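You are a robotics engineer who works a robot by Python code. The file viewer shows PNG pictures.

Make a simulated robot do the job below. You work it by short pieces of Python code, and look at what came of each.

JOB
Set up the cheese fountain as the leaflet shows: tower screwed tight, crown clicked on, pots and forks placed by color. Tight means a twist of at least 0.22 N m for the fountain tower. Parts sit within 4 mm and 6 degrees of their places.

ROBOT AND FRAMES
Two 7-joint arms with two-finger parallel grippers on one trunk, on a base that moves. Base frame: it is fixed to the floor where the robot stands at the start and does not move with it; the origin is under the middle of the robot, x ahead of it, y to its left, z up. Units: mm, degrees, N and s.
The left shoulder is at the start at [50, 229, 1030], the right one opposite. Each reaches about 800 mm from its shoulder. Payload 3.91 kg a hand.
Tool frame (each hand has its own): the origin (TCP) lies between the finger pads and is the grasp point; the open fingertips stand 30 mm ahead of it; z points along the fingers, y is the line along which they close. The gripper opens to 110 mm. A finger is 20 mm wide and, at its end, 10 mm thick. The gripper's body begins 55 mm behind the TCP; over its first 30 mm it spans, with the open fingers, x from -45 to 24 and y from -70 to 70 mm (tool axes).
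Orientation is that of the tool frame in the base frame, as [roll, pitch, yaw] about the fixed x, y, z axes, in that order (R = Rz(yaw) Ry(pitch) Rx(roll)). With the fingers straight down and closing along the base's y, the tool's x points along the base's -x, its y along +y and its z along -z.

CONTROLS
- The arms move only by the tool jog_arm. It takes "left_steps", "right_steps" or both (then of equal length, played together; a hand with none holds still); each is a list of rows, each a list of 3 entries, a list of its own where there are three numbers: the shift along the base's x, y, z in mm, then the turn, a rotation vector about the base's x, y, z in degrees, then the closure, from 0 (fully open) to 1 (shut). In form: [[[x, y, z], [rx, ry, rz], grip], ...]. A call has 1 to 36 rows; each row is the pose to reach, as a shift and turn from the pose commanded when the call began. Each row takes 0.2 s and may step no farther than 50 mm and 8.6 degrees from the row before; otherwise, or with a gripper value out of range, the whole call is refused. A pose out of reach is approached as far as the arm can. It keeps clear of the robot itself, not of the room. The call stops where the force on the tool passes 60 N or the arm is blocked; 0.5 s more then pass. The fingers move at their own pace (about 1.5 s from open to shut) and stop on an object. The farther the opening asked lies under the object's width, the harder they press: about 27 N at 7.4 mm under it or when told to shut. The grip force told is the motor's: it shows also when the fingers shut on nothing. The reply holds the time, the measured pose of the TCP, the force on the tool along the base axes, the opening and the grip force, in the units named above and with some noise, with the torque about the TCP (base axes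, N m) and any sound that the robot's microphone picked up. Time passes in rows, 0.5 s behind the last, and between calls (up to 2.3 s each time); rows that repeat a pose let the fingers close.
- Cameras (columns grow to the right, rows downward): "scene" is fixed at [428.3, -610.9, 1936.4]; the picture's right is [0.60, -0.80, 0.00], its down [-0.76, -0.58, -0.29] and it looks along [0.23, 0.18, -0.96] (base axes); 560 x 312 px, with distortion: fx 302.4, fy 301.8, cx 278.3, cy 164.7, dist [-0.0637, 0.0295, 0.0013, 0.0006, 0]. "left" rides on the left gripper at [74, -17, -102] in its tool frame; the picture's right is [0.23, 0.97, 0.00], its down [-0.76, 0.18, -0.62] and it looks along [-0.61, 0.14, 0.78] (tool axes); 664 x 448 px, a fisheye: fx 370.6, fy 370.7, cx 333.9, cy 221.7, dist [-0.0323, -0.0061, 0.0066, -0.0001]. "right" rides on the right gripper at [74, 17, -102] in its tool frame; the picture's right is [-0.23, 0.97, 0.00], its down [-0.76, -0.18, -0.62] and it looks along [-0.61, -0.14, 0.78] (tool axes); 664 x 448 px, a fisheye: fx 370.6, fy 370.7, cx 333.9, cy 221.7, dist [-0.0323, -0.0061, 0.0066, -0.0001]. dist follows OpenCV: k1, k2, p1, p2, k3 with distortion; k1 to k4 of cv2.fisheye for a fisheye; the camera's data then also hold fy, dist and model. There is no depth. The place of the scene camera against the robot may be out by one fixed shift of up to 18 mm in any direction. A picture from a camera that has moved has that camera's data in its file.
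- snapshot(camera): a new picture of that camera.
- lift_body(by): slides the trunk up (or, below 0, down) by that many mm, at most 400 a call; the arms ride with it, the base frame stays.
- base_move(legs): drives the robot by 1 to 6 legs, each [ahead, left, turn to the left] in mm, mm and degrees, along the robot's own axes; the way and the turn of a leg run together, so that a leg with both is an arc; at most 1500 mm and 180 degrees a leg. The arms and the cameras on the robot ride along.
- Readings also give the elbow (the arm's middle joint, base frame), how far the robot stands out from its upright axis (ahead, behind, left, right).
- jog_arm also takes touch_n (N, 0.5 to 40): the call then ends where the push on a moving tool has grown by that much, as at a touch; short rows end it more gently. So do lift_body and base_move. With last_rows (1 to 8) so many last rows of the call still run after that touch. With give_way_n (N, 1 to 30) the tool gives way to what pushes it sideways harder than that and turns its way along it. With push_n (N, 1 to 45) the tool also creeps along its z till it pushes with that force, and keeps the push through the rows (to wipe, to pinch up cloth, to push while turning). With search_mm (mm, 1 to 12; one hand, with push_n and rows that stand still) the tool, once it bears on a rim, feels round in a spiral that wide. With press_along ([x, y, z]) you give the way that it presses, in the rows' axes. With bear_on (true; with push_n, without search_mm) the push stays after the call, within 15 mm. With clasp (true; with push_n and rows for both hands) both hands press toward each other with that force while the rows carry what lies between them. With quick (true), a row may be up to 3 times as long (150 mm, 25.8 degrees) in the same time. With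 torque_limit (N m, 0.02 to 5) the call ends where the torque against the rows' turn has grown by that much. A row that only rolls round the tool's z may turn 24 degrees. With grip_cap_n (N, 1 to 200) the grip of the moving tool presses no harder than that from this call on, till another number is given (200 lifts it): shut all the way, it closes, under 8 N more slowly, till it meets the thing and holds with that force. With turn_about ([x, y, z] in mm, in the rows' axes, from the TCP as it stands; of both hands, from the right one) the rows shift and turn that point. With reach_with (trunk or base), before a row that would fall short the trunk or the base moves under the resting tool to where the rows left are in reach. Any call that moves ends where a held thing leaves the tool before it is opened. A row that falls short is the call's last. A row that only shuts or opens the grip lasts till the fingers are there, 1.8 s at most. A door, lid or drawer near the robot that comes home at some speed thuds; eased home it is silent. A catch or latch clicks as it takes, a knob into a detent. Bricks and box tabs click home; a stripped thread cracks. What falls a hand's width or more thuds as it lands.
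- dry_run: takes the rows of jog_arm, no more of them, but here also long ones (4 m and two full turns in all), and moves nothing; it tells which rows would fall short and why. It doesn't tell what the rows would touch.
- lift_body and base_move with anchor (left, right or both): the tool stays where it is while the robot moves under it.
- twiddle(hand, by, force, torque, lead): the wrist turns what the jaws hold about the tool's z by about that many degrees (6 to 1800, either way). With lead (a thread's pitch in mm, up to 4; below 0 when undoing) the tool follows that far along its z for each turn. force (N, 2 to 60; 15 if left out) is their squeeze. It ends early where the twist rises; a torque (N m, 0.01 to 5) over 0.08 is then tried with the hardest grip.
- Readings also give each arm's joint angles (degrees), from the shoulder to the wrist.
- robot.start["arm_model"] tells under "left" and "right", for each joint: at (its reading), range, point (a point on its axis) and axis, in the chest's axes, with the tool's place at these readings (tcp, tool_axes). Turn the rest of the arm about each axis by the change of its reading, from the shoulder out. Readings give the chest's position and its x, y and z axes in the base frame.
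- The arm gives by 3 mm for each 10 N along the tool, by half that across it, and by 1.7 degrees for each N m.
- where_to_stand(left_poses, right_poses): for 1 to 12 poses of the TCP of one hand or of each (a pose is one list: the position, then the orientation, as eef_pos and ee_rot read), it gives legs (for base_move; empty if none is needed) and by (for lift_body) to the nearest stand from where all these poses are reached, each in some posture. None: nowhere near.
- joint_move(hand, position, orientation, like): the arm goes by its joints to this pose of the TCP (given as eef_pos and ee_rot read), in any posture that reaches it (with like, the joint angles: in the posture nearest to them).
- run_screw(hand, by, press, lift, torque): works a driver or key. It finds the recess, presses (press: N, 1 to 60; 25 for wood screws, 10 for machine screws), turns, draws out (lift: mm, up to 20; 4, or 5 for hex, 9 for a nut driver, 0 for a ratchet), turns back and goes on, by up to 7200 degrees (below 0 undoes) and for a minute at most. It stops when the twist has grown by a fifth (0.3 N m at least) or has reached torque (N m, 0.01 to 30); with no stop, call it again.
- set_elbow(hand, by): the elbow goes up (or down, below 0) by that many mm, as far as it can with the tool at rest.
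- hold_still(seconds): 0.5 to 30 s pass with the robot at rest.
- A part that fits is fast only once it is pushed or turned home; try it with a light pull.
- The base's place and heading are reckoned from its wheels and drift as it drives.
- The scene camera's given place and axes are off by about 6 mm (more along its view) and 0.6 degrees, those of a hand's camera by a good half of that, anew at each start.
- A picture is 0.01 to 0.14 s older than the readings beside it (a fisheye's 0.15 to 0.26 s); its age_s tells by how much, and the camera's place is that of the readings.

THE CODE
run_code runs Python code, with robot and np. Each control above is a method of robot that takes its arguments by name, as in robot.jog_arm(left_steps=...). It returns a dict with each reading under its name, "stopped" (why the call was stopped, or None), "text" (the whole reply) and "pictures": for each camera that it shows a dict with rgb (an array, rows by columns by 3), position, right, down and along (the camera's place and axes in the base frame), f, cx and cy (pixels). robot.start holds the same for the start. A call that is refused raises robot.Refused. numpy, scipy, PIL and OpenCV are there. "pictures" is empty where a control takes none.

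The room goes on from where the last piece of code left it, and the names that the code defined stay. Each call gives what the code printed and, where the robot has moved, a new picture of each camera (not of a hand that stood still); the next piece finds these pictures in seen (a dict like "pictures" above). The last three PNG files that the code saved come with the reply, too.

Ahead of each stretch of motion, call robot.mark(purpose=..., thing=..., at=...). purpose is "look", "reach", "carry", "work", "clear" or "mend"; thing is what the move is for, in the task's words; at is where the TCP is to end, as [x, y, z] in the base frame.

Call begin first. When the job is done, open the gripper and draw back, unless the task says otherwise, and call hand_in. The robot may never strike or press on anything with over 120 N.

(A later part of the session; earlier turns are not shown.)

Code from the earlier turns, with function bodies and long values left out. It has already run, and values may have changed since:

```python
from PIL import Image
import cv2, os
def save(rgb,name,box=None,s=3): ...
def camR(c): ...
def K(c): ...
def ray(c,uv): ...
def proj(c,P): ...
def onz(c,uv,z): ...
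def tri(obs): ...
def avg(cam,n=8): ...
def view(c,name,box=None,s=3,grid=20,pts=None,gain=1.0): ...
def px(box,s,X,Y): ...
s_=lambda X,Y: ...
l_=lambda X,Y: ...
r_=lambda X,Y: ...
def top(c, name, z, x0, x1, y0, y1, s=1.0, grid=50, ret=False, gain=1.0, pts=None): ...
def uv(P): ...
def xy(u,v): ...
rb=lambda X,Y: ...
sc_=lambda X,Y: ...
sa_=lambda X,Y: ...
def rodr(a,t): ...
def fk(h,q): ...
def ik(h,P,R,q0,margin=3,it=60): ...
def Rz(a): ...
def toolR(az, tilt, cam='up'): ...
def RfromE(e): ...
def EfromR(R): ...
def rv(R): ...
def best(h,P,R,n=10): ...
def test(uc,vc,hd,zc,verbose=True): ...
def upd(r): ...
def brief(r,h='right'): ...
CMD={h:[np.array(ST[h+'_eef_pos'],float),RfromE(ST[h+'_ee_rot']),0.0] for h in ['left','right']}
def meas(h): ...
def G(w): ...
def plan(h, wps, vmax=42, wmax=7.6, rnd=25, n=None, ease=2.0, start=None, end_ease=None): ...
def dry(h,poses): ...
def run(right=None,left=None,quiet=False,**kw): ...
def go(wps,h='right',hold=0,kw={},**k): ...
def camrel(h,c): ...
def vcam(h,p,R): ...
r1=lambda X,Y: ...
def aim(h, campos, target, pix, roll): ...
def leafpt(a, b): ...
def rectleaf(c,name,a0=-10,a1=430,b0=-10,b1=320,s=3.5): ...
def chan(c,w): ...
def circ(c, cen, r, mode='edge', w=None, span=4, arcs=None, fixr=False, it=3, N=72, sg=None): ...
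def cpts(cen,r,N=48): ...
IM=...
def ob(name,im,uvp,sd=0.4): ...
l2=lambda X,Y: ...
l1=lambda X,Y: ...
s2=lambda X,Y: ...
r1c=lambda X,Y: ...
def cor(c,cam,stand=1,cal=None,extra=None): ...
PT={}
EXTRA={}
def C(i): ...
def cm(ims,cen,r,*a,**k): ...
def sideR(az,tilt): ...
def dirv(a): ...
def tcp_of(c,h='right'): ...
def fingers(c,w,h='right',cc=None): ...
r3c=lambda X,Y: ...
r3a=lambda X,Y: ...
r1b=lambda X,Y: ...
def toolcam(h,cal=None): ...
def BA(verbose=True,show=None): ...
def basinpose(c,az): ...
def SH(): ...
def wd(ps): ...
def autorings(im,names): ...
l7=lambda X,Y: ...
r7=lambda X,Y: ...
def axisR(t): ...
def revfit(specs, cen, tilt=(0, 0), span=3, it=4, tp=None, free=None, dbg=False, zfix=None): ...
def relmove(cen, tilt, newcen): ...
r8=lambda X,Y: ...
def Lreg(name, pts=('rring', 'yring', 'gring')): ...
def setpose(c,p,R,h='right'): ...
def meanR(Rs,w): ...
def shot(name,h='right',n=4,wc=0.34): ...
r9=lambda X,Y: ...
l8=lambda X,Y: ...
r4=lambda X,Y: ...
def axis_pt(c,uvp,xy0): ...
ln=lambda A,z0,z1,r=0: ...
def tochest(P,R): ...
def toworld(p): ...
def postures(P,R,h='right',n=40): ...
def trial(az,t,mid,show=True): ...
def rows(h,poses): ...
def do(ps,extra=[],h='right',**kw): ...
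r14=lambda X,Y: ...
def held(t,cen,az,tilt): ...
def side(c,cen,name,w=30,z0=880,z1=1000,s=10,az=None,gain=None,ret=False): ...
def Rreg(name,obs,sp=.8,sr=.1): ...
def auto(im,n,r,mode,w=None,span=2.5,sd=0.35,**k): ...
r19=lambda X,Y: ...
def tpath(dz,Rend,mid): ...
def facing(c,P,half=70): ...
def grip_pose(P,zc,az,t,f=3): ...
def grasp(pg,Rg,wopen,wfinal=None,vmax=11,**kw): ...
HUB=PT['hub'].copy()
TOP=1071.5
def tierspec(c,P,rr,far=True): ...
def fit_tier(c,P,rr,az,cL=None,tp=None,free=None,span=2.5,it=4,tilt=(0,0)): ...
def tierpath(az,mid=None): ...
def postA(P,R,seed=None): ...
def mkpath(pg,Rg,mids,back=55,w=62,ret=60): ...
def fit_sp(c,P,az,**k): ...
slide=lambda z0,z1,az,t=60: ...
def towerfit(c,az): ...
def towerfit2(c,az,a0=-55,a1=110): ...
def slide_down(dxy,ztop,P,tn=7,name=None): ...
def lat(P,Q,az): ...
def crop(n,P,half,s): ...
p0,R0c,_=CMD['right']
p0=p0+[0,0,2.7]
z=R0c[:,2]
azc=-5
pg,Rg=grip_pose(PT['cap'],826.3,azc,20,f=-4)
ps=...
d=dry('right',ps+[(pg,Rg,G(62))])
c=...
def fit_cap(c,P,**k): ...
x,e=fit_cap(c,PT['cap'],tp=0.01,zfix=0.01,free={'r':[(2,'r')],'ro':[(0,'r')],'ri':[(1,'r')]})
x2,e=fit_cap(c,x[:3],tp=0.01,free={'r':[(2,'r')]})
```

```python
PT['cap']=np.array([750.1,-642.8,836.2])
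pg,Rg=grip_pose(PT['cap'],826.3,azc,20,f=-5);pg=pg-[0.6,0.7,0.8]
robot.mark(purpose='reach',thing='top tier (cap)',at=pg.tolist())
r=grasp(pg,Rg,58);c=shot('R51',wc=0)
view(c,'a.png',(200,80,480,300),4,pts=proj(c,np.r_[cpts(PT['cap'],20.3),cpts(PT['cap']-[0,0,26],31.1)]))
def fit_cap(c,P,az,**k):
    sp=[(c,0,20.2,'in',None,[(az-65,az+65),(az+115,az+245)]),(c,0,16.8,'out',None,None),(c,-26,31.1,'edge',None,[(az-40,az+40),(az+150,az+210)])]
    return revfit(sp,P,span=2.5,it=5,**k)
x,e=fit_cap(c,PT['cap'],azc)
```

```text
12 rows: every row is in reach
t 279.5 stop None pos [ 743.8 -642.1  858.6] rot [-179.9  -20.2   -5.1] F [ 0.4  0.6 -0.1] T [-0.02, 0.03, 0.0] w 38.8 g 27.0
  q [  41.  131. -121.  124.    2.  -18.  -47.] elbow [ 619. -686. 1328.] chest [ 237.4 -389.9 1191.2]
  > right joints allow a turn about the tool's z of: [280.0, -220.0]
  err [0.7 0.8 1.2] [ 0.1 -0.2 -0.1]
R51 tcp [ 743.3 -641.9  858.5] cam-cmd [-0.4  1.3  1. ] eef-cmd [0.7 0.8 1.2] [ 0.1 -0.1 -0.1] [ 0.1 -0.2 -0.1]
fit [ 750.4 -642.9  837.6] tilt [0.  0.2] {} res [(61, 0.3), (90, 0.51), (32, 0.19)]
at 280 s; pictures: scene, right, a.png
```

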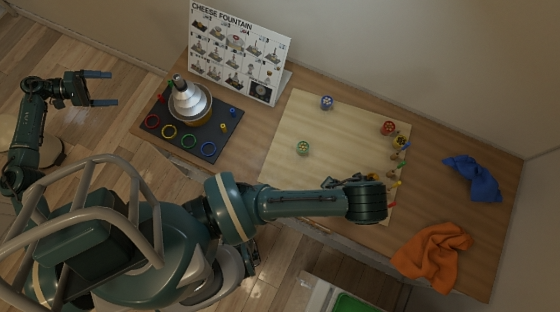

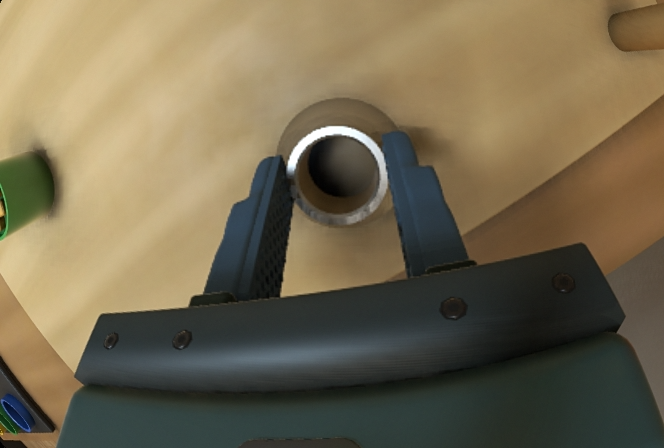

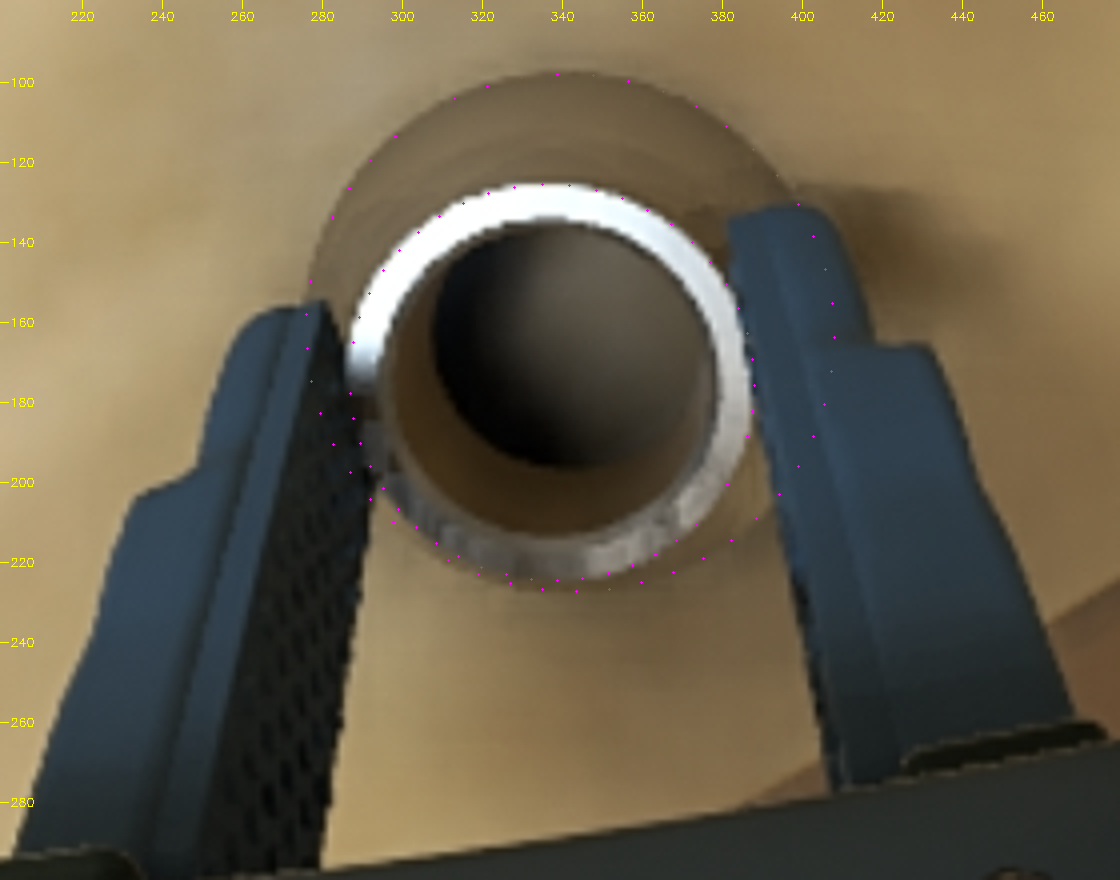

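```python
p,R=c['tcp'];top_t=R.T@(np.array([750.2,-642.8,836.4])-p);print(top_t)
p0,R0c,_=CMD['right']
pe,Re=held(top_t,[HUB[0],HUB[1],TOP+8+28.5],62,20)
ps=plan('right',[(p0+[5,5,60],R0c),(np.array([790,-440,990.]),toolR(14,20)),(np.array([750,-190,1110.]),toolR(43,20)),(pe+[8,-35,14],toolR(59,20)),(pe,Re)],vmax=38,wmax=7,rnd=18,ease=3,end_ease=4)
print(len(ps),wd(ps));print([p.round().tolist() for p,_,_ in ps[-9:]])
robot.mark(purpose='carry',thing='top tier (cap)',at=held(top_t,[HUB[0],HUB[1],1058.3],62,20)[0].tolist())
r=do(ps,extra=slide(1108,1056,62,20));c=shot('R52',wc=0)
P=c['tcp'][0]+c['tcp'][1]@top_t;print(P)
x,e=fit_cap(c,P,62,zfix=0.5)
view(c,'a.png',(200,60,480,300),4,pts=proj(c,np.r_[cpts(x[:3],20.2),cpts([HUB[0],HUB[1],TOP],15),cpts([HUB[0],HUB[1],TOP],11.1)]))
IM['L52']=('left',1,avg('left',8));cL=Lreg('L52');side(cL,HUB,'b.png',50,1000,1140,6)
```

```text
[-1.1  0.4 23.2]
24 [319, 311, 299, 284, 272, 263, 260, 261, 262, 261, 263, 270, 281, 295, 313, 333, 350, 368, 387, 409, 429, 443, 452, 455]
[[750.0, -198.0, 1105.0], [739.0, -165.0, 1115.0], [724.0, -131.0, 1123.0], [709.0, -97.0, 1130.0], [694.0, -63.0, 1137.0], [682.0, -34.0, 1140.0], [676.0, -12.0, 1136.0], [673.0, 0.0, 1132.0], [672.0, 5.0, 1130.0]]
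29 rows: every row is in reach
t 285.0 stop None pos [ 673.     4.8 1131.2] rot [-179.9  -20.    61.7] F [-0.9 -0.6 -0.9] T [-0.01, -0.01, 0.02] w 38.8 g 27.7
  q [ -49.  147.   52.   91.  109.  -64. -132.] elbow [ 700. -344. 1358.] chest [ 237.5 -389.8 1191.4]
  > right joints allow a turn about the tool's z of: [300.0, -40.0]
  err [1.1 0.3 1.1] [ 0.   0.1 -0.3]
R52 tcp [ 672.5    4.7 1130.7] cam-cmd [0.2 0.  0.2] eef-cmd [1.1 0.3 1.1] [-0.   0.1 -0.3] [ 0.   0.1 -0.3]
[ 676.1   10.6 1108.6]
fit [ 676.4   10.8 1110.2] tilt [0.1 0.2] {} res [(62, 0.34), (87, 0.62), (31, 1.65)]
right of picture = [-0.45, -0.89, 0.0]
at 285 s; pictures: scene, right, a.png, b.png
```

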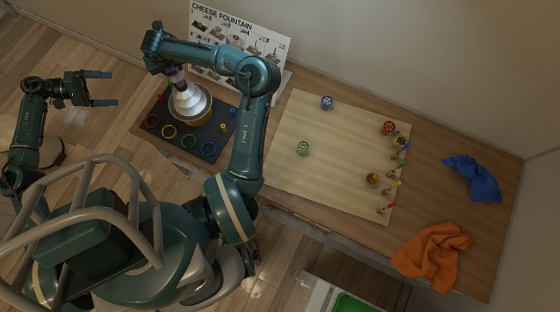

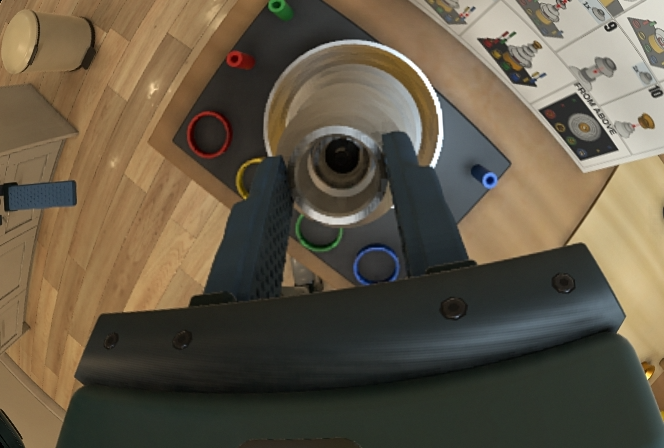

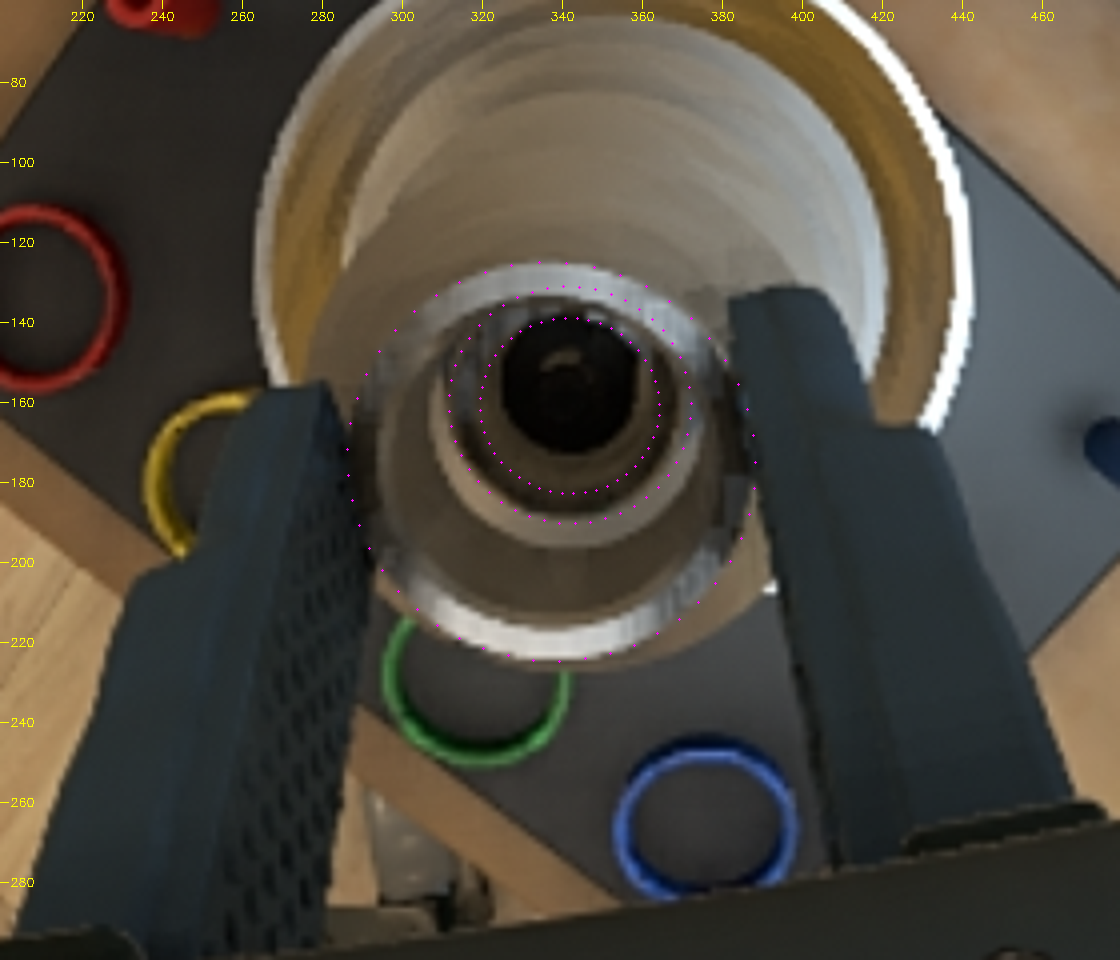

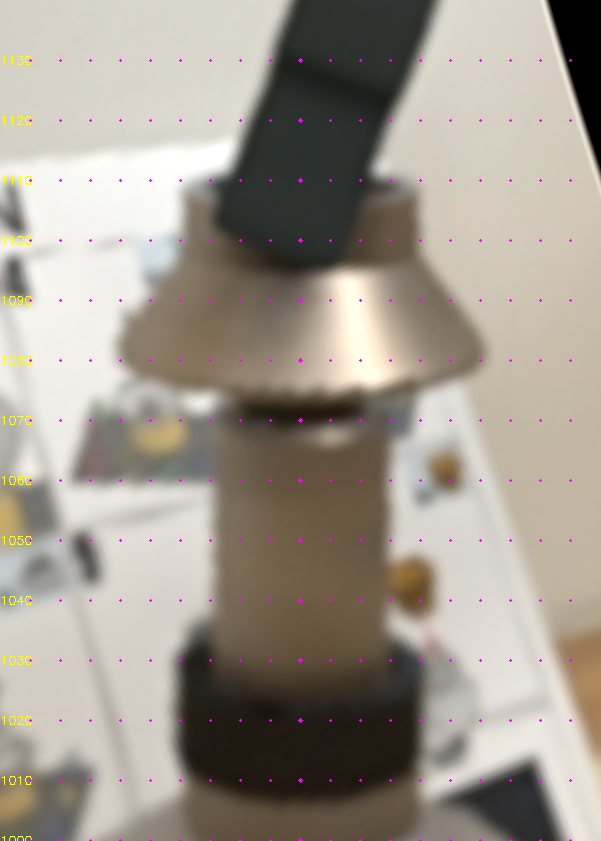

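```python
c=slide_down(np.array([-0.6,0,0]),1058.3,P,tn=6,name='53')
```

```text
10 rows: every row is in reach
t 288.2 stop stopped in row 10 (right hand): the force on the tool changed by as much as was asked; the commanded pose now lies on the row's line, as far along as the tool got pos [ 672.5    5.6 1079.4] rot [179.8 -20.1  61.6] F [ 2.3 -1.   1.9] T [0.01, -0.06, 0.02] w 38.8 g 27.1
  q [ -53.  147.   49.   94.  104.  -58. -128.] elbow [ 706. -337. 1345.] chest [ 237.5 -390.2 1191.4]
  > right joints allow a turn about the tool's z of: [300.0, -40.0]
  > stopped in row 10 (right hand): the force on the tool changed by as much as was asked; the commanded pose now lies on the row's line, as far along as the tool got
  err [1.2 1.1 2.6] [-0.  -0.2 -0.5]
R53 tcp [ 672.5    5.6 1079.3] cam-cmd [-0.1  0.1 -0.1] eef-cmd [0. 0. 0.] [0.  0.1 0.1] [0. 0. 0.]
top [ 676.1   11.5 1057.2]
right of picture = [-0.45, -0.89, 0.0]
at 288 s; pictures: scene, right, b.png
```

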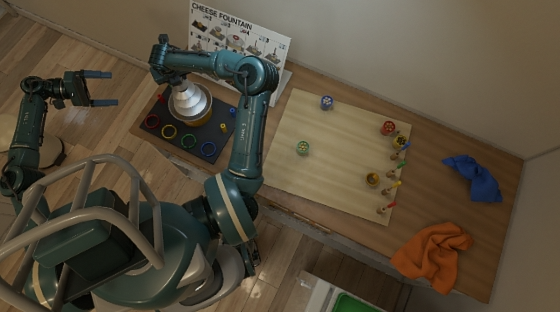

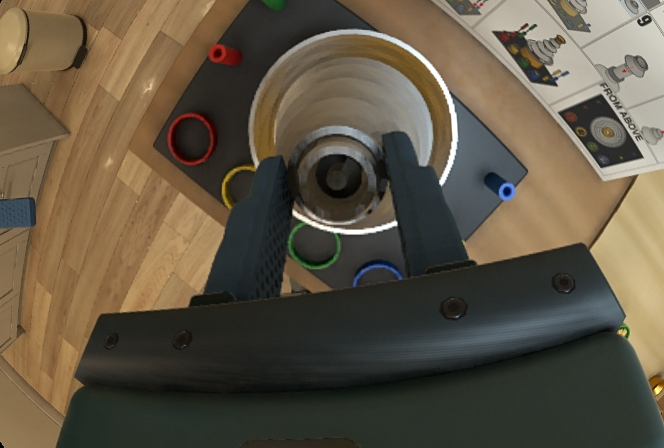

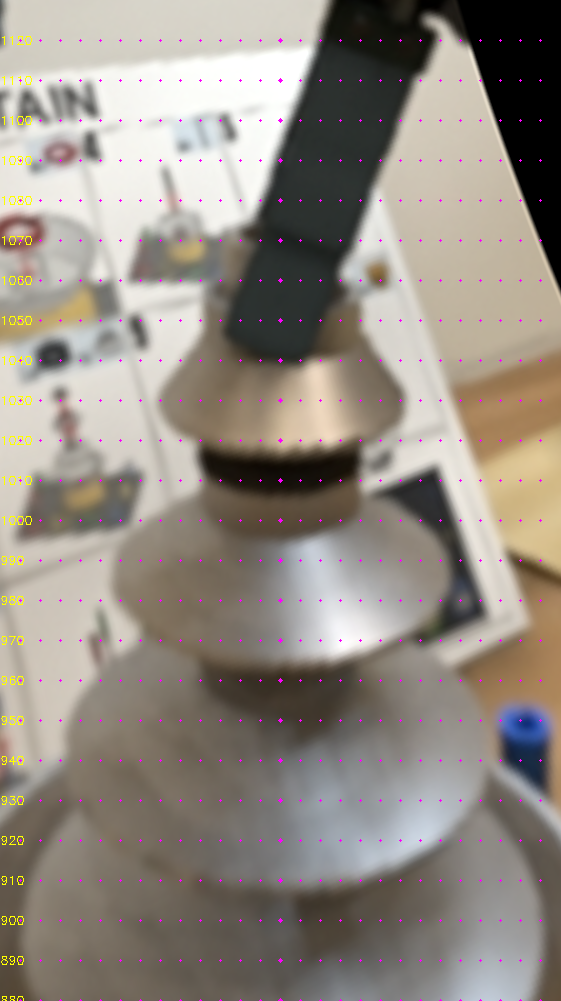

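```python
o=cm(['R9','R10','R29'],[866.5,-720.5,835.5],26.5,'edge',span=3)
o=cm(['R9','R10','R29','R30'],[866.5,-720.5,835.5],22,'edge',span=2.5)
ims=[]
for n in ['R9','R10','R29','R3']:
    c_=C(n);a,rt=side(c_,[866.5,-720.5],None,w=40,z0=790,z1=870,s=6,ret=True)
    a=np.clip(a,0,255).astype(np.uint8).copy()
    for zz in range(800,870,10):
        Y=int((870-zz)*6);cv2.putText(a,str(zz),(0,Y+4),0,0.4,(255,255,0),1)
        for k in range(-35,40,5): cv2.circle(a,(int((40+k)*6),Y),2 if k==0 else 1,(255,0,255),-1)
    ims.append(a)
Image.fromarray(np.hstack(ims[:3])).save('a.png')
c=C('R53');view(c,'b.png',(490,0,664,190),6)
```

```text
R9 [ 865.5 -719.6  835.5] r 26.79 res 0.08 n 68
   R10 [ 865.7 -719.8  835.5] r 26.71 res 0.07 n 71
   R29 [ 866.9 -720.1  835.5] r 26.47 res 0.08 n 72
   tri [ 866.6 -720.5  834.4]
   R9 [ 865.6 -719.7  835.5] r 21.82 res 0.07 n 71
   R10 [ 865.8 -719.8  835.5] r 21.75 res 0.11 n 71
   R29 [ 866.9 -720.3  835.5] r 21.57 res 0.06 n 72
   R30 [ 866.4 -722.5  835.5] r 21.86 res 0.05 n 70
   tri [ 866.6 -720.9  834.9]
at 288 s; pictures: a.png, b.png
```

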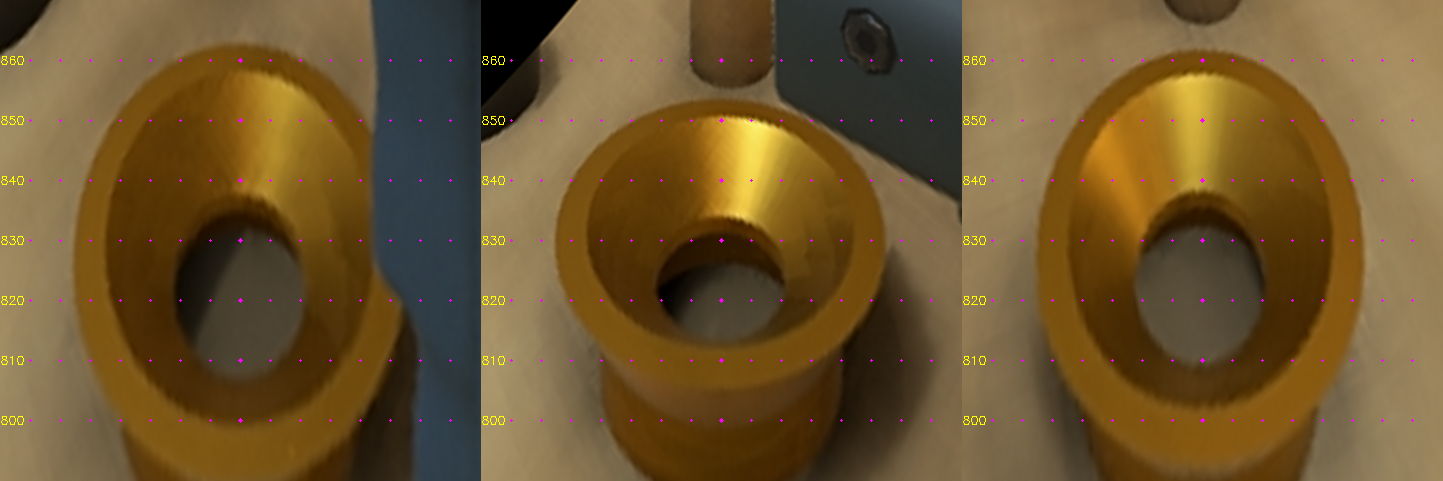

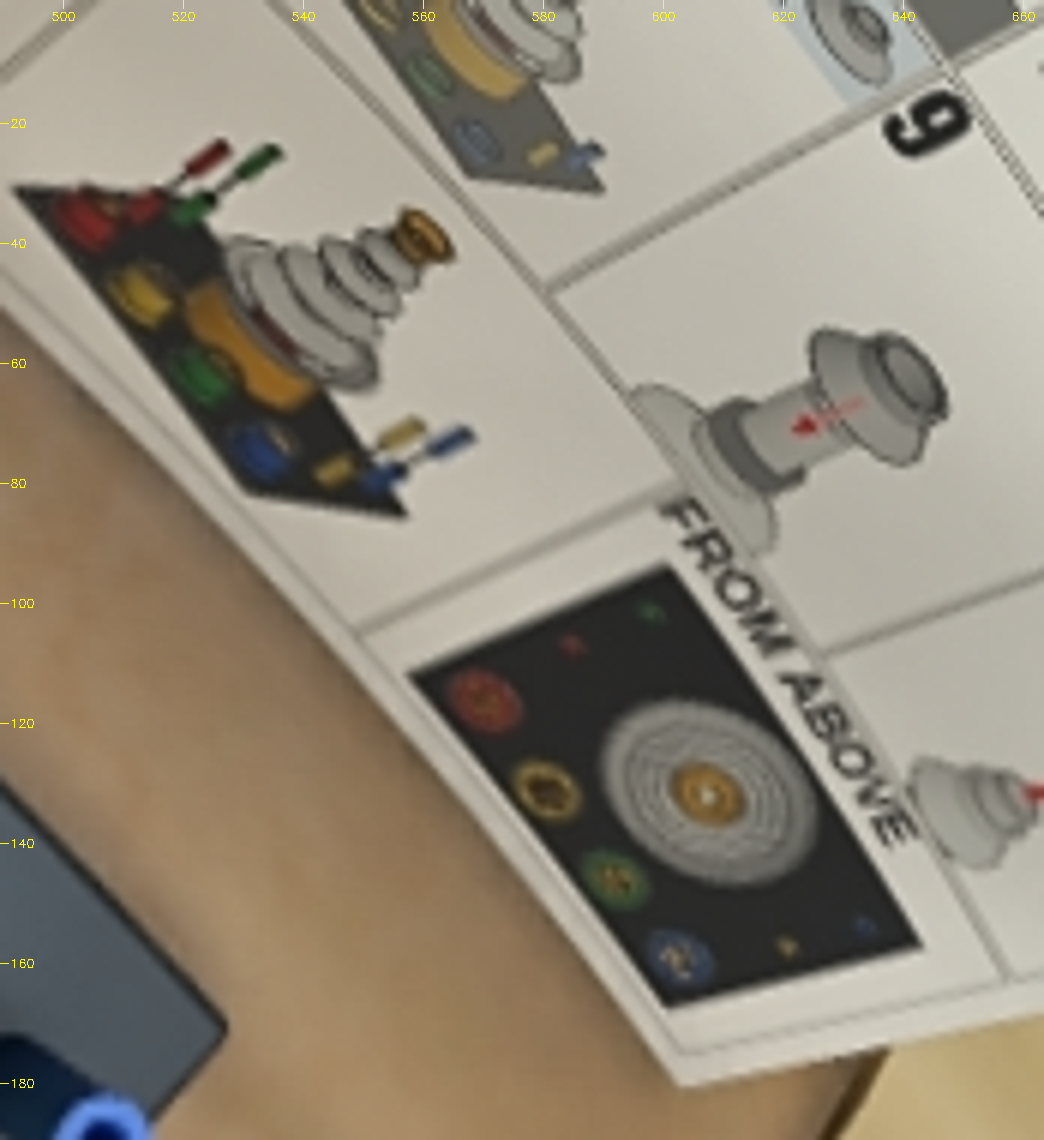

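```python
PT['crown']=np.array([866.4,-720.4,834.7])
p0,R0c,_=CMD['right'];p0=p0+[-0.5,-0.5,0.3];z=R0c[:,2]
azk,tk=-45,35
Rg=toolR(azk,tk);pg=PT['crown']-17*Rg[:,2]
ps=mkpath(pg,Rg,[(np.array([760,-190,1100.]),toolR(35,24)),(np.array([805,-450,1010.]),toolR(-8,30))],back=55,w=72,ret=52)
print(len(ps),wd(ps));print([p.round().tolist() for p,_,_ in ps[:6]],[p.round().tolist() for p,_,_ in ps[-6:]])
d=dry('right',ps+[(pg,Rg,G(72))])
if 'every row' in d['text']:
    robot.mark(purpose='clear',thing='top tier (cap)',at=(p0-52*z).tolist())
    run(right=[(p0,R0c,G(56))],quiet=True)
    robot.mark(purpose='reach',thing='crown',at=pg.tolist())
    r=do(ps);c=shot('R54')
    def fit_cr(c,P,az,full=False,**k):
        arcs=None if full else [(az-60,az+60),(az+120,az+240)]
        return revfit([(c,0,26.8,'edge',None,arcs),(c,0,21.85,'edge',None,None),(c,-13,11,'edge',None,None)],P,span=2,it=5,**k)
    x,e=fit_cr(c,PT['crown'],azk,True,tp=0.01,free={'h':[(2,'h')],'r':[(2,'r')]})
    view(c,'a.png',s=2,pts=np.vstack(e))
    IM['L54']=('left',1,avg('left',8));cL=Lreg('L54');side(cL,HUB,'b.png',50,1000,1140,6)
```

```text
22 [443, 439, 423, 397, 374, 354, 336, 316, 294, 275, 261, 251, 247, 248, 253, 263, 278, 296, 319, 343, 360, 365]
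[[671.0, 2.0, 1088.0], [667.0, -6.0, 1110.0], [674.0, -30.0, 1124.0], [693.0, -66.0, 1120.0], [713.0, -103.0, 1114.0], [733.0, -140.0, 1108.0]] [[816.0, -567.0, 967.0], [820.0, -607.0, 953.0], [824.0, -646.0, 939.0], [829.0, -678.0, 921.0], [835.0, -689.0, 901.0], [837.0, -691.0, 894.0]]
23 rows: every row is in reach
22 rows: every row is in reach
t 293.4 stop None pos [ 836.9 -690.9  894.8] rot [179.9 -35.1 -44.7] F [-0.3 -0.7 -0.2] T [0.01, 0.01, -0.04] w 72.5 g 0.0
  q [ -49.   20.   70.  114.   22.  -86. -118.] elbow [ 472. -699. 1001.] chest [ 237.4 -389.9 1191.6]
  > right joints allow a turn about the tool's z of: [360.0, -70.0]
  err [-0.3  0.3  1.1] [-0.1 -0.   0.2]
R54 tcp [ 836.7 -691.   893.9] cam-cmd [-1.1  0.2 -0.5] eef-cmd [-0.3  0.3  1.1] [ 0.1 -0.   0.4] [-0.1 -0.   0.2]
fit [ 868.5 -723.8  830.3] tilt [-0.  0.] {'h': np.float64(2.13), 'r': np.float64(-0.15)} res [(90, 0.13), (90, 0.13), (90, 0.17)]
right of picture = [-0.45, -0.89, 0.0]
at 293 s; pictures: scene, right, a.png, b.png
```

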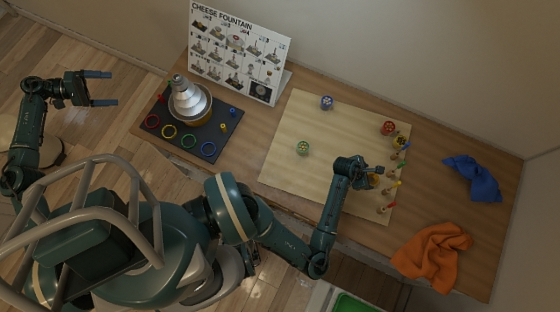

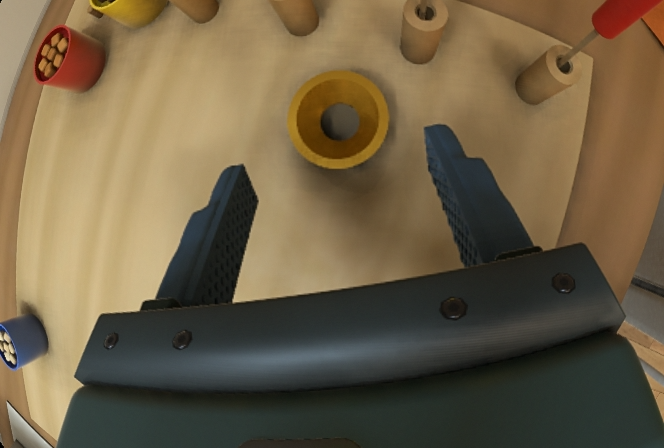

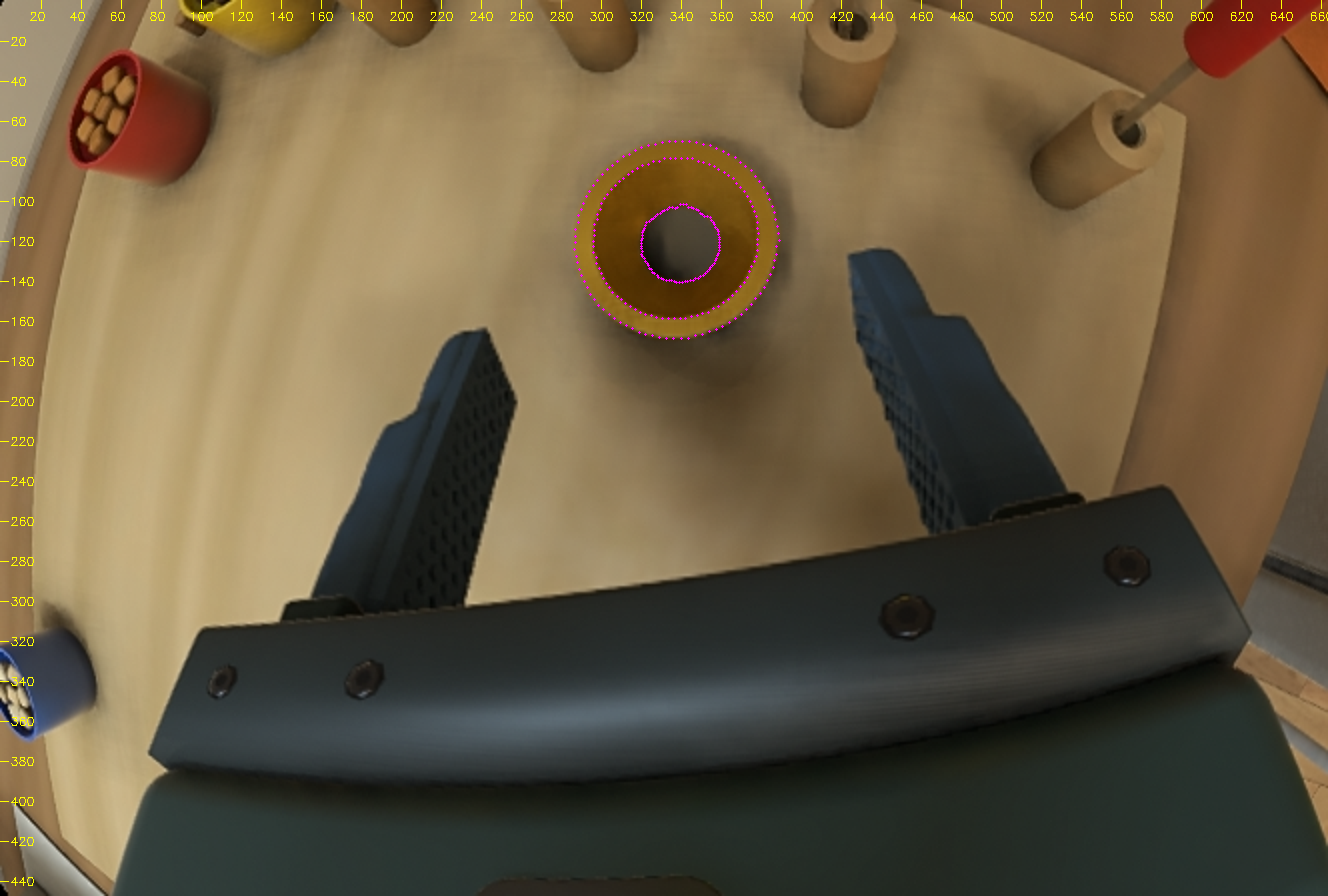

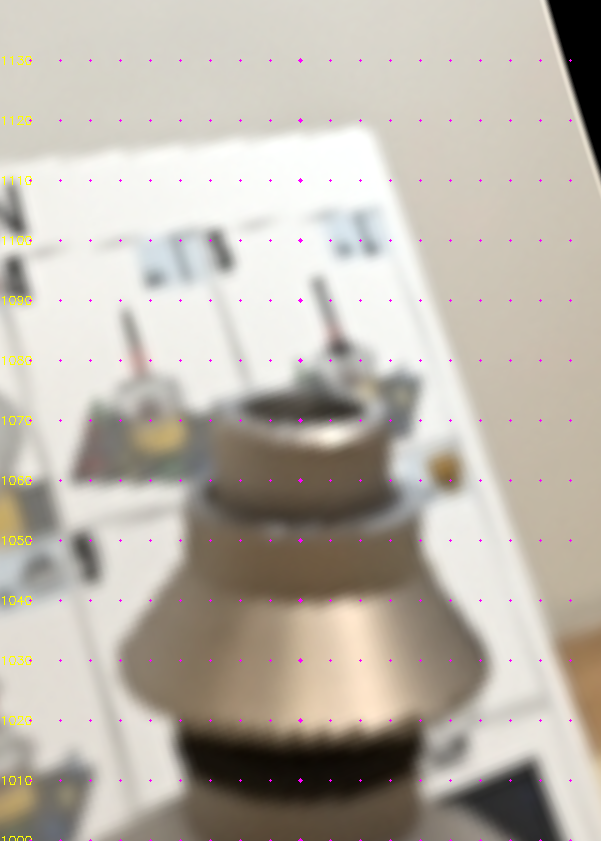

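```python
P=onz(c,proj(c,x[:3]),833.8);print(P)
PT['crown']=P
pg=P-16.5*Rg[:,2]-[0,0,0.5]
robot.mark(purpose='reach',thing='crown',at=pg.tolist())
r=grasp(pg,Rg,70);c=shot('R55',wc=0)
x,e=fit_cr(c,P,azk,tp=0.01,free={'h':[(2,'h')],'r':[(2,'r')]})
print(tri([(C('R54'),proj(C('R54'),P)),(c,proj(c,x[:3]))]))
view(c,'a.png',(200,60,480,300),4,pts=np.vstack(e))
```

```text
[ 867.7 -723.4  833.8]
12 rows: every row is in reach
t 296.3 stop None pos [ 860.  -717.6  847.8] rot [179.9 -35.1 -44.7] F [ 0.2  0.  -0.1] T [-0.01, -0.01, 0.02] w 52.2 g 26.4
  q [ -46.   22.   66.  102.   20.  -76. -120.] elbow [ 486. -689.  989.] chest [ 237.4 -389.9 1191.3]
  > right joints allow a turn about the tool's z of: [360.0, -70.0]
  err [-1.  -0.8  1. ] [-0.1 -0.   0.2]
R55 tcp [ 860.6 -717.5  847.7] cam-cmd [ 0.2 -0.7  0.8] eef-cmd [-1.  -0.8  1. ] [ 0.  -0.1  0.1] [-0.1 -0.   0.2]
fit [ 866.5 -724.2  835.8] tilt [-0. -0.] {'h': np.float64(1.34), 'r': np.float64(-0.21)} res [(60, 0.12), (86, 0.19), (90, 0.21)]
(array([ 867.2, -723.8,  834. ]), [array([1.2, 0. ]), array([-1.6, -0. ])])
at 296 s; pictures: scene, right, a.png
```

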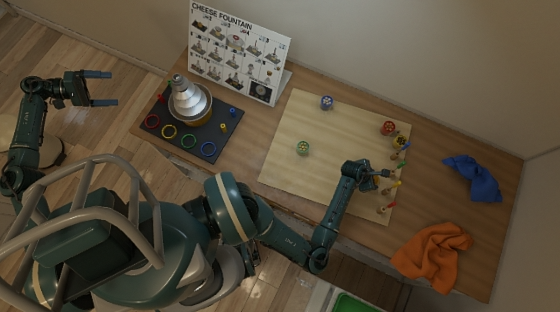

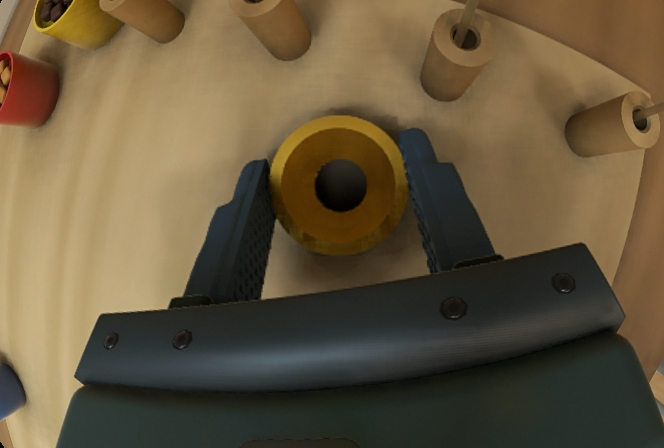

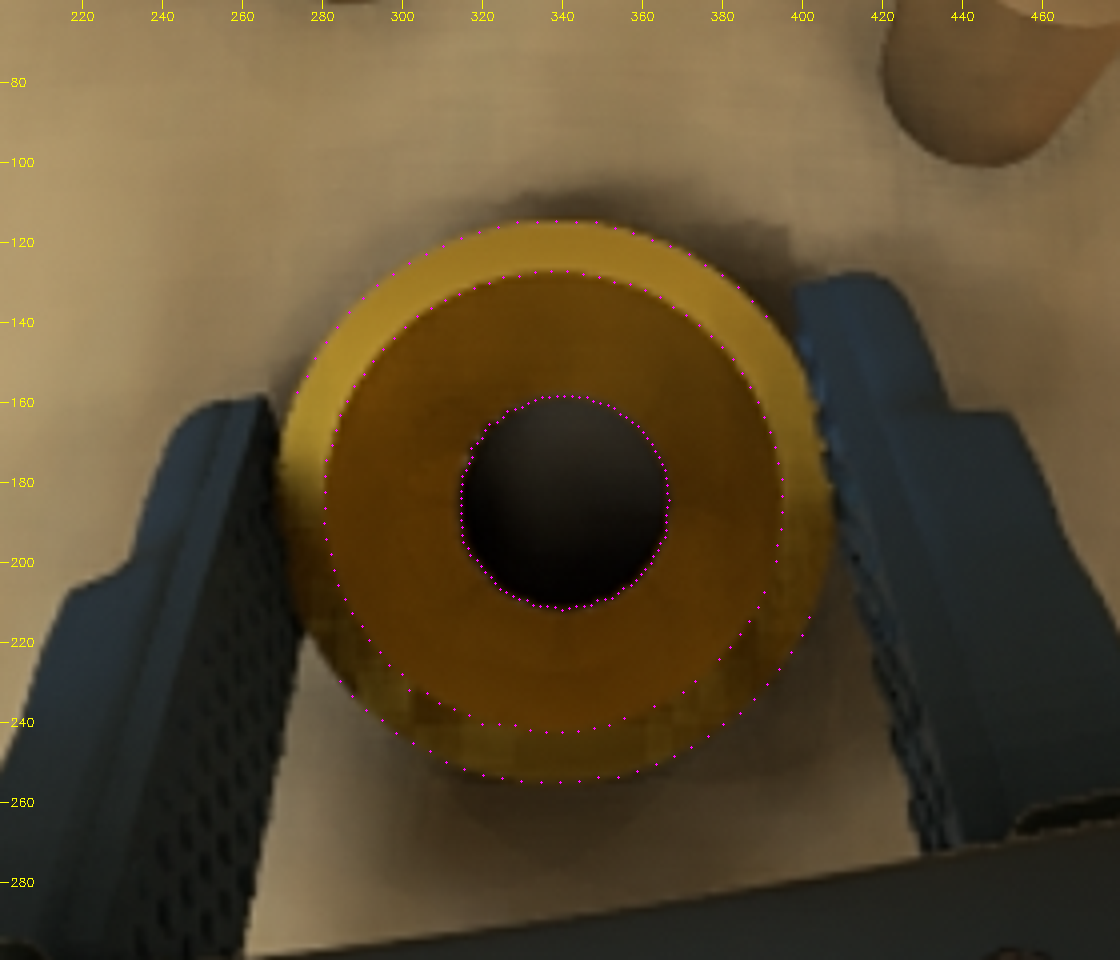

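```python
p,R=c['tcp'];Pk=onz(c,proj(c,x[:3]),835.0);top_t=R.T@(Pk-p);print(top_t)
xk=x.copy()
p0,R0c,_=CMD['right']
pe,Re=held(top_t,[HUB[0],HUB[1],TOP+8+27.5],62,tk)
ps=plan('right',[(p0+[-14,18,45],R0c),(np.array([815,-450,1000.]),toolR(-8,tk)),(np.array([765,-190,1105.]),toolR(35,tk)),(pe+[10,-35,14],toolR(58,tk)),(pe,Re)],vmax=38,wmax=7,rnd=18,ease=3,end_ease=4)
print(len(ps),wd(ps));print([p.round().tolist() for p,_,_ in ps[-9:]])
robot.mark(purpose='carry',thing='crown',at=held(top_t,[HUB[0],HUB[1],1087],62,tk)[0].tolist())
r=do(ps,extra=slide(1107,1080,62,tk));c=shot('R56',wc=0)
P=c['tcp'][0]+c['tcp'][1]@top_t;print(P)
x,e=revfit([(c,0,26.8,'edge',None,[(62-60,62+60),(62+120,62+240)]),(c,0,21.85,'edge',None,None),(c,-11.66,10.8,'edge',None,None)],P,span=2,it=5)
view(c,'a.png',(200,60,480,300),4,pts=proj(c,np.r_[cpts(x[:3],26.8),cpts([HUB[0],HUB[1],TOP],15),cpts([HUB[0],HUB[1],TOP],11.1)]))
IM['L56']=('left',1,avg('left',8));cL=Lreg('L56');side(cL,HUB,'b.png',50,1000,1140,6)
```

```text
[-0.   0.5 15.5]
26 [411, 397, 374, 349, 325, 304, 286, 270, 258, 249, 243, 240, 241, 246, 255, 267, 283, 299, 312, 326, 342, 361, 378, 392, 400, 402]
[[763.0, -191.0, 1103.0], [748.0, -158.0, 1111.0], [731.0, -126.0, 1117.0], [714.0, -94.0, 1122.0], [697.0, -62.0, 1128.0], [683.0, -34.0, 1130.0], [676.0, -13.0, 1126.0], [672.0, -1.0, 1121.0], [671.0, 3.0, 1120.0]]
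31 rows: every row is in reach
t 301.8 stop None pos [ 670.8    2.1 1120.2] rot [-179.8  -35.2   62. ] F [-0.3  0.7 -0.2] T [0.0, 0.03, -0.03] w 52.2 g 27.1
  q [ -51.  139.   54.  106.   84.  -57. -114.] elbow [ 721. -367. 1339.] chest [ 238.1 -389.3 1192.1]
  > right joints allow a turn about the tool's z of: [290.0, -50.0]
  err [-0.  -0.8  0.5] [0.3 0.1 0.1]
R56 tcp [ 670.5    2.7 1120.2] cam-cmd [-0.6  0.4  0.5] eef-cmd [-0.  -0.8  0.5] [0.3 0.1 0.1] [0.3 0.1 0.1]
[ 675.1   10.3 1107.5]
fit [ 675.1   10.2 1108.3] tilt [ 0.6 -0.5] {} res [(58, 0.2), (88, 0.19), (86, 0.41)]
right of picture = [-0.45, -0.89, 0.0]
at 302 s; pictures: scene, right, a.png, b.png
```

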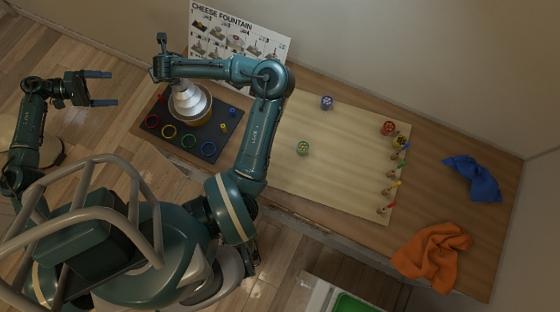

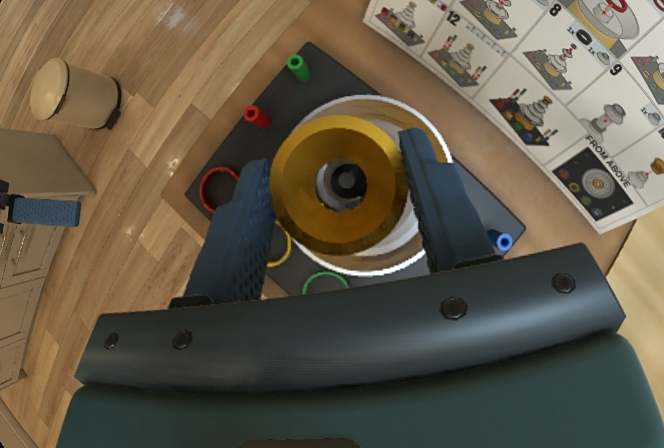

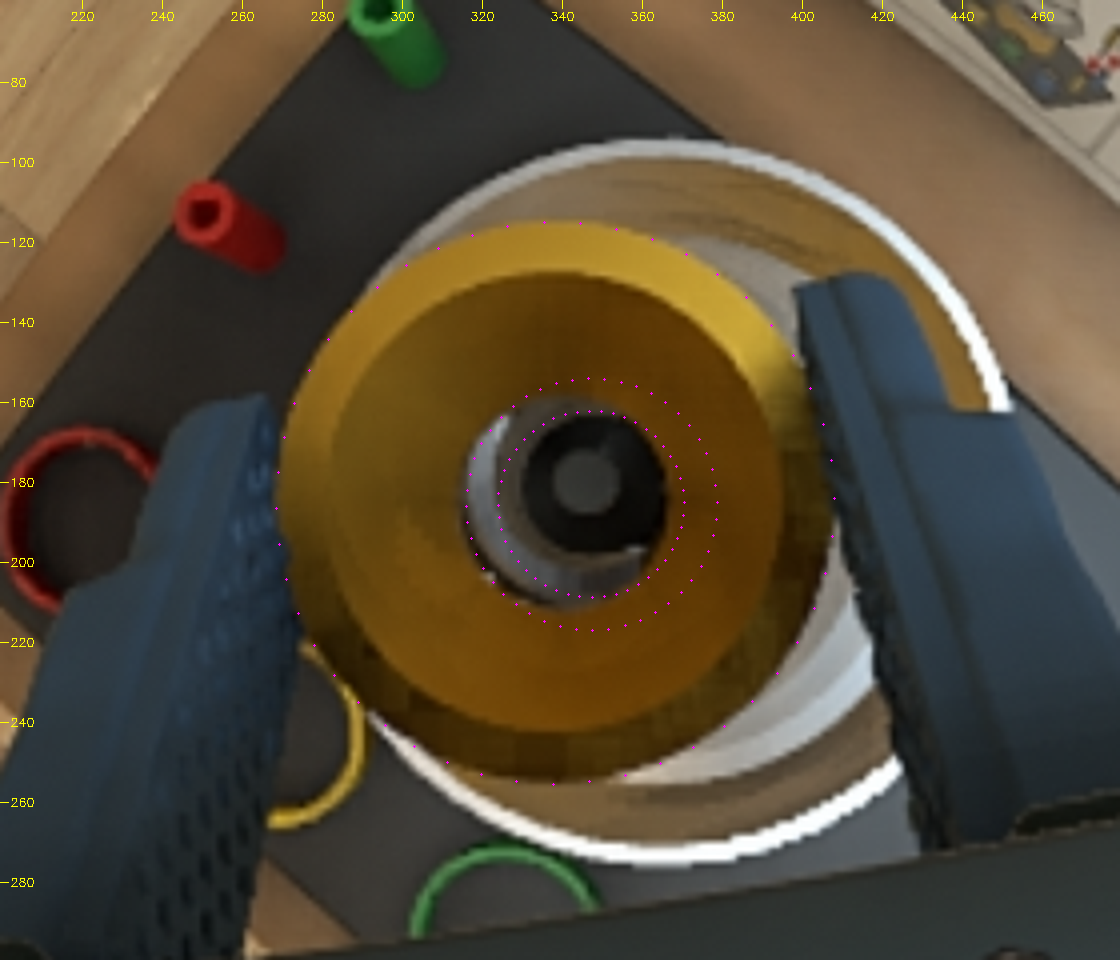

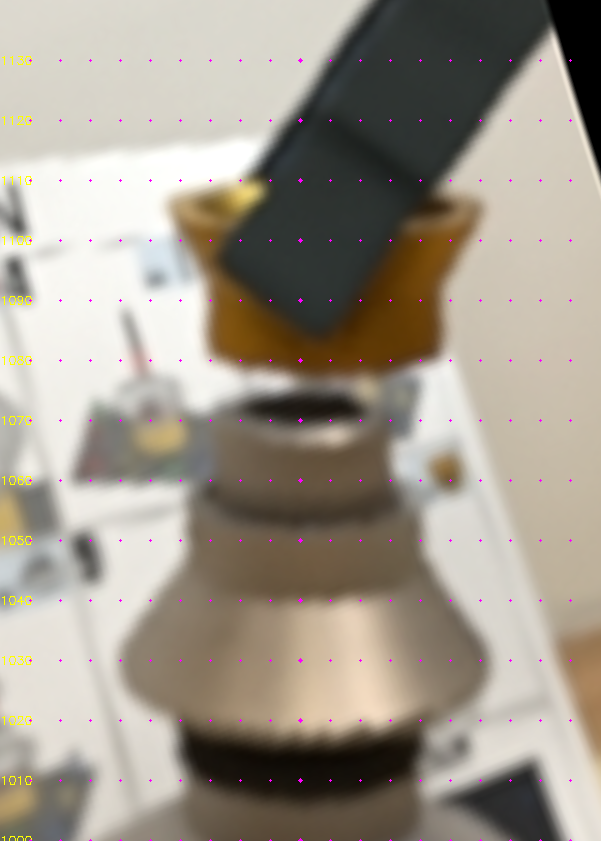

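```python
c=shot('R57',wc=0,n=6)
P=c['tcp'][0]+c['tcp'][1]@top_t;print(P)
x,e=revfit([(c,0,26.8,'edge',None,[(62-60,62+60),(62+120,62+240)]),(c,0,21.85,'edge',None,None),(c,-11.66,10.8,'edge',None,None)],P,span=2,it=5)
xb,eb=revfit([(c,0,84.5,'ridge',None,[(62-100,62+5),(62+135,62+215)])],[HUB[0],HUB[1],901],tp=0.01,span=4,free={'r':[(0,'r')]},zfix=0.01)
for n in ['R52','R53']:
    revfit([(C(n),0,84.5,'ridge',None,[(62-90,62+80)])],[HUB[0],HUB[1],901],tp=0.01,span=4,free={'r':[(0,'r')]},zfix=0.01)
for n in ['rh','gh','bh']:
    print(n,PT[n],circ(c,PT[n],4.2,'edge',span=3)['cen'])
f=circ(c,[HUB[0]+1,HUB[1]+2,1062],4,'in',span=2.5);print(f['cen'],f['r'],f['res'])
view(c,'a.png',(305,150,385,220),12,grid=10,pts=np.r_[f['pts'],proj(c,cpts([HUB[0],HUB[1],TOP],11.1))])
IM['L57']=('left',1,avg('left',8));cL=Lreg('L57');side(cL,HUB,'b.png',40,1040,1120,10);print(EXTRA['L57'],EXTRA['L56'],EXTRA['L54'])
```

```text
R57 tcp [ 670.5    2.7 1120.2] cam-cmd [-0.6  0.4  0.5] eef-cmd [-0.  -0.8  0.5] [0.3 0.1 0.1] [0.3 0.1 0.1]
[ 675.1   10.3 1107.5]
fit [ 675.1   10.2 1108.3] tilt [ 0.6 -0.5] {} res [(58, 0.19), (89, 0.12), (87, 0.4)]
fit [676.2  15.1 901. ] tilt [-0.  0.] {'r': np.float64(0.01)} res [(44, 0.1)]
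fit [674.8  11.5 901. ] tilt [-0.  0.] {'r': np.float64(0.08)} res [(43, 0.09)]
fit [677.4  12.2 901. ] tilt [-0. -0.] {'r': np.float64(0.18)} res [(43, 0.15)]
rh [628.9 154.2 863.7] [627.8 158.1 863.7]
gh [702.8 167.6 863.7] [701.9 172.1 863.7]
bh [ 757.1 -127.2  863.7] [ 757.3 -126.7  863.7]
[ 676.1   13.7 1062. ] 4.152762171416008 0.06273702782840918
right of picture = [-0.45, -0.89, 0.0]
[-0.6 -1.1  0.2 -0.1  0.1  0. ] [-0.6 -1.1  0.2 -0.1  0.1  0. ] [-0.6 -1.2  0.  -0.1  0.1  0.1]
at 302 s; pictures: a.png, b.png
```

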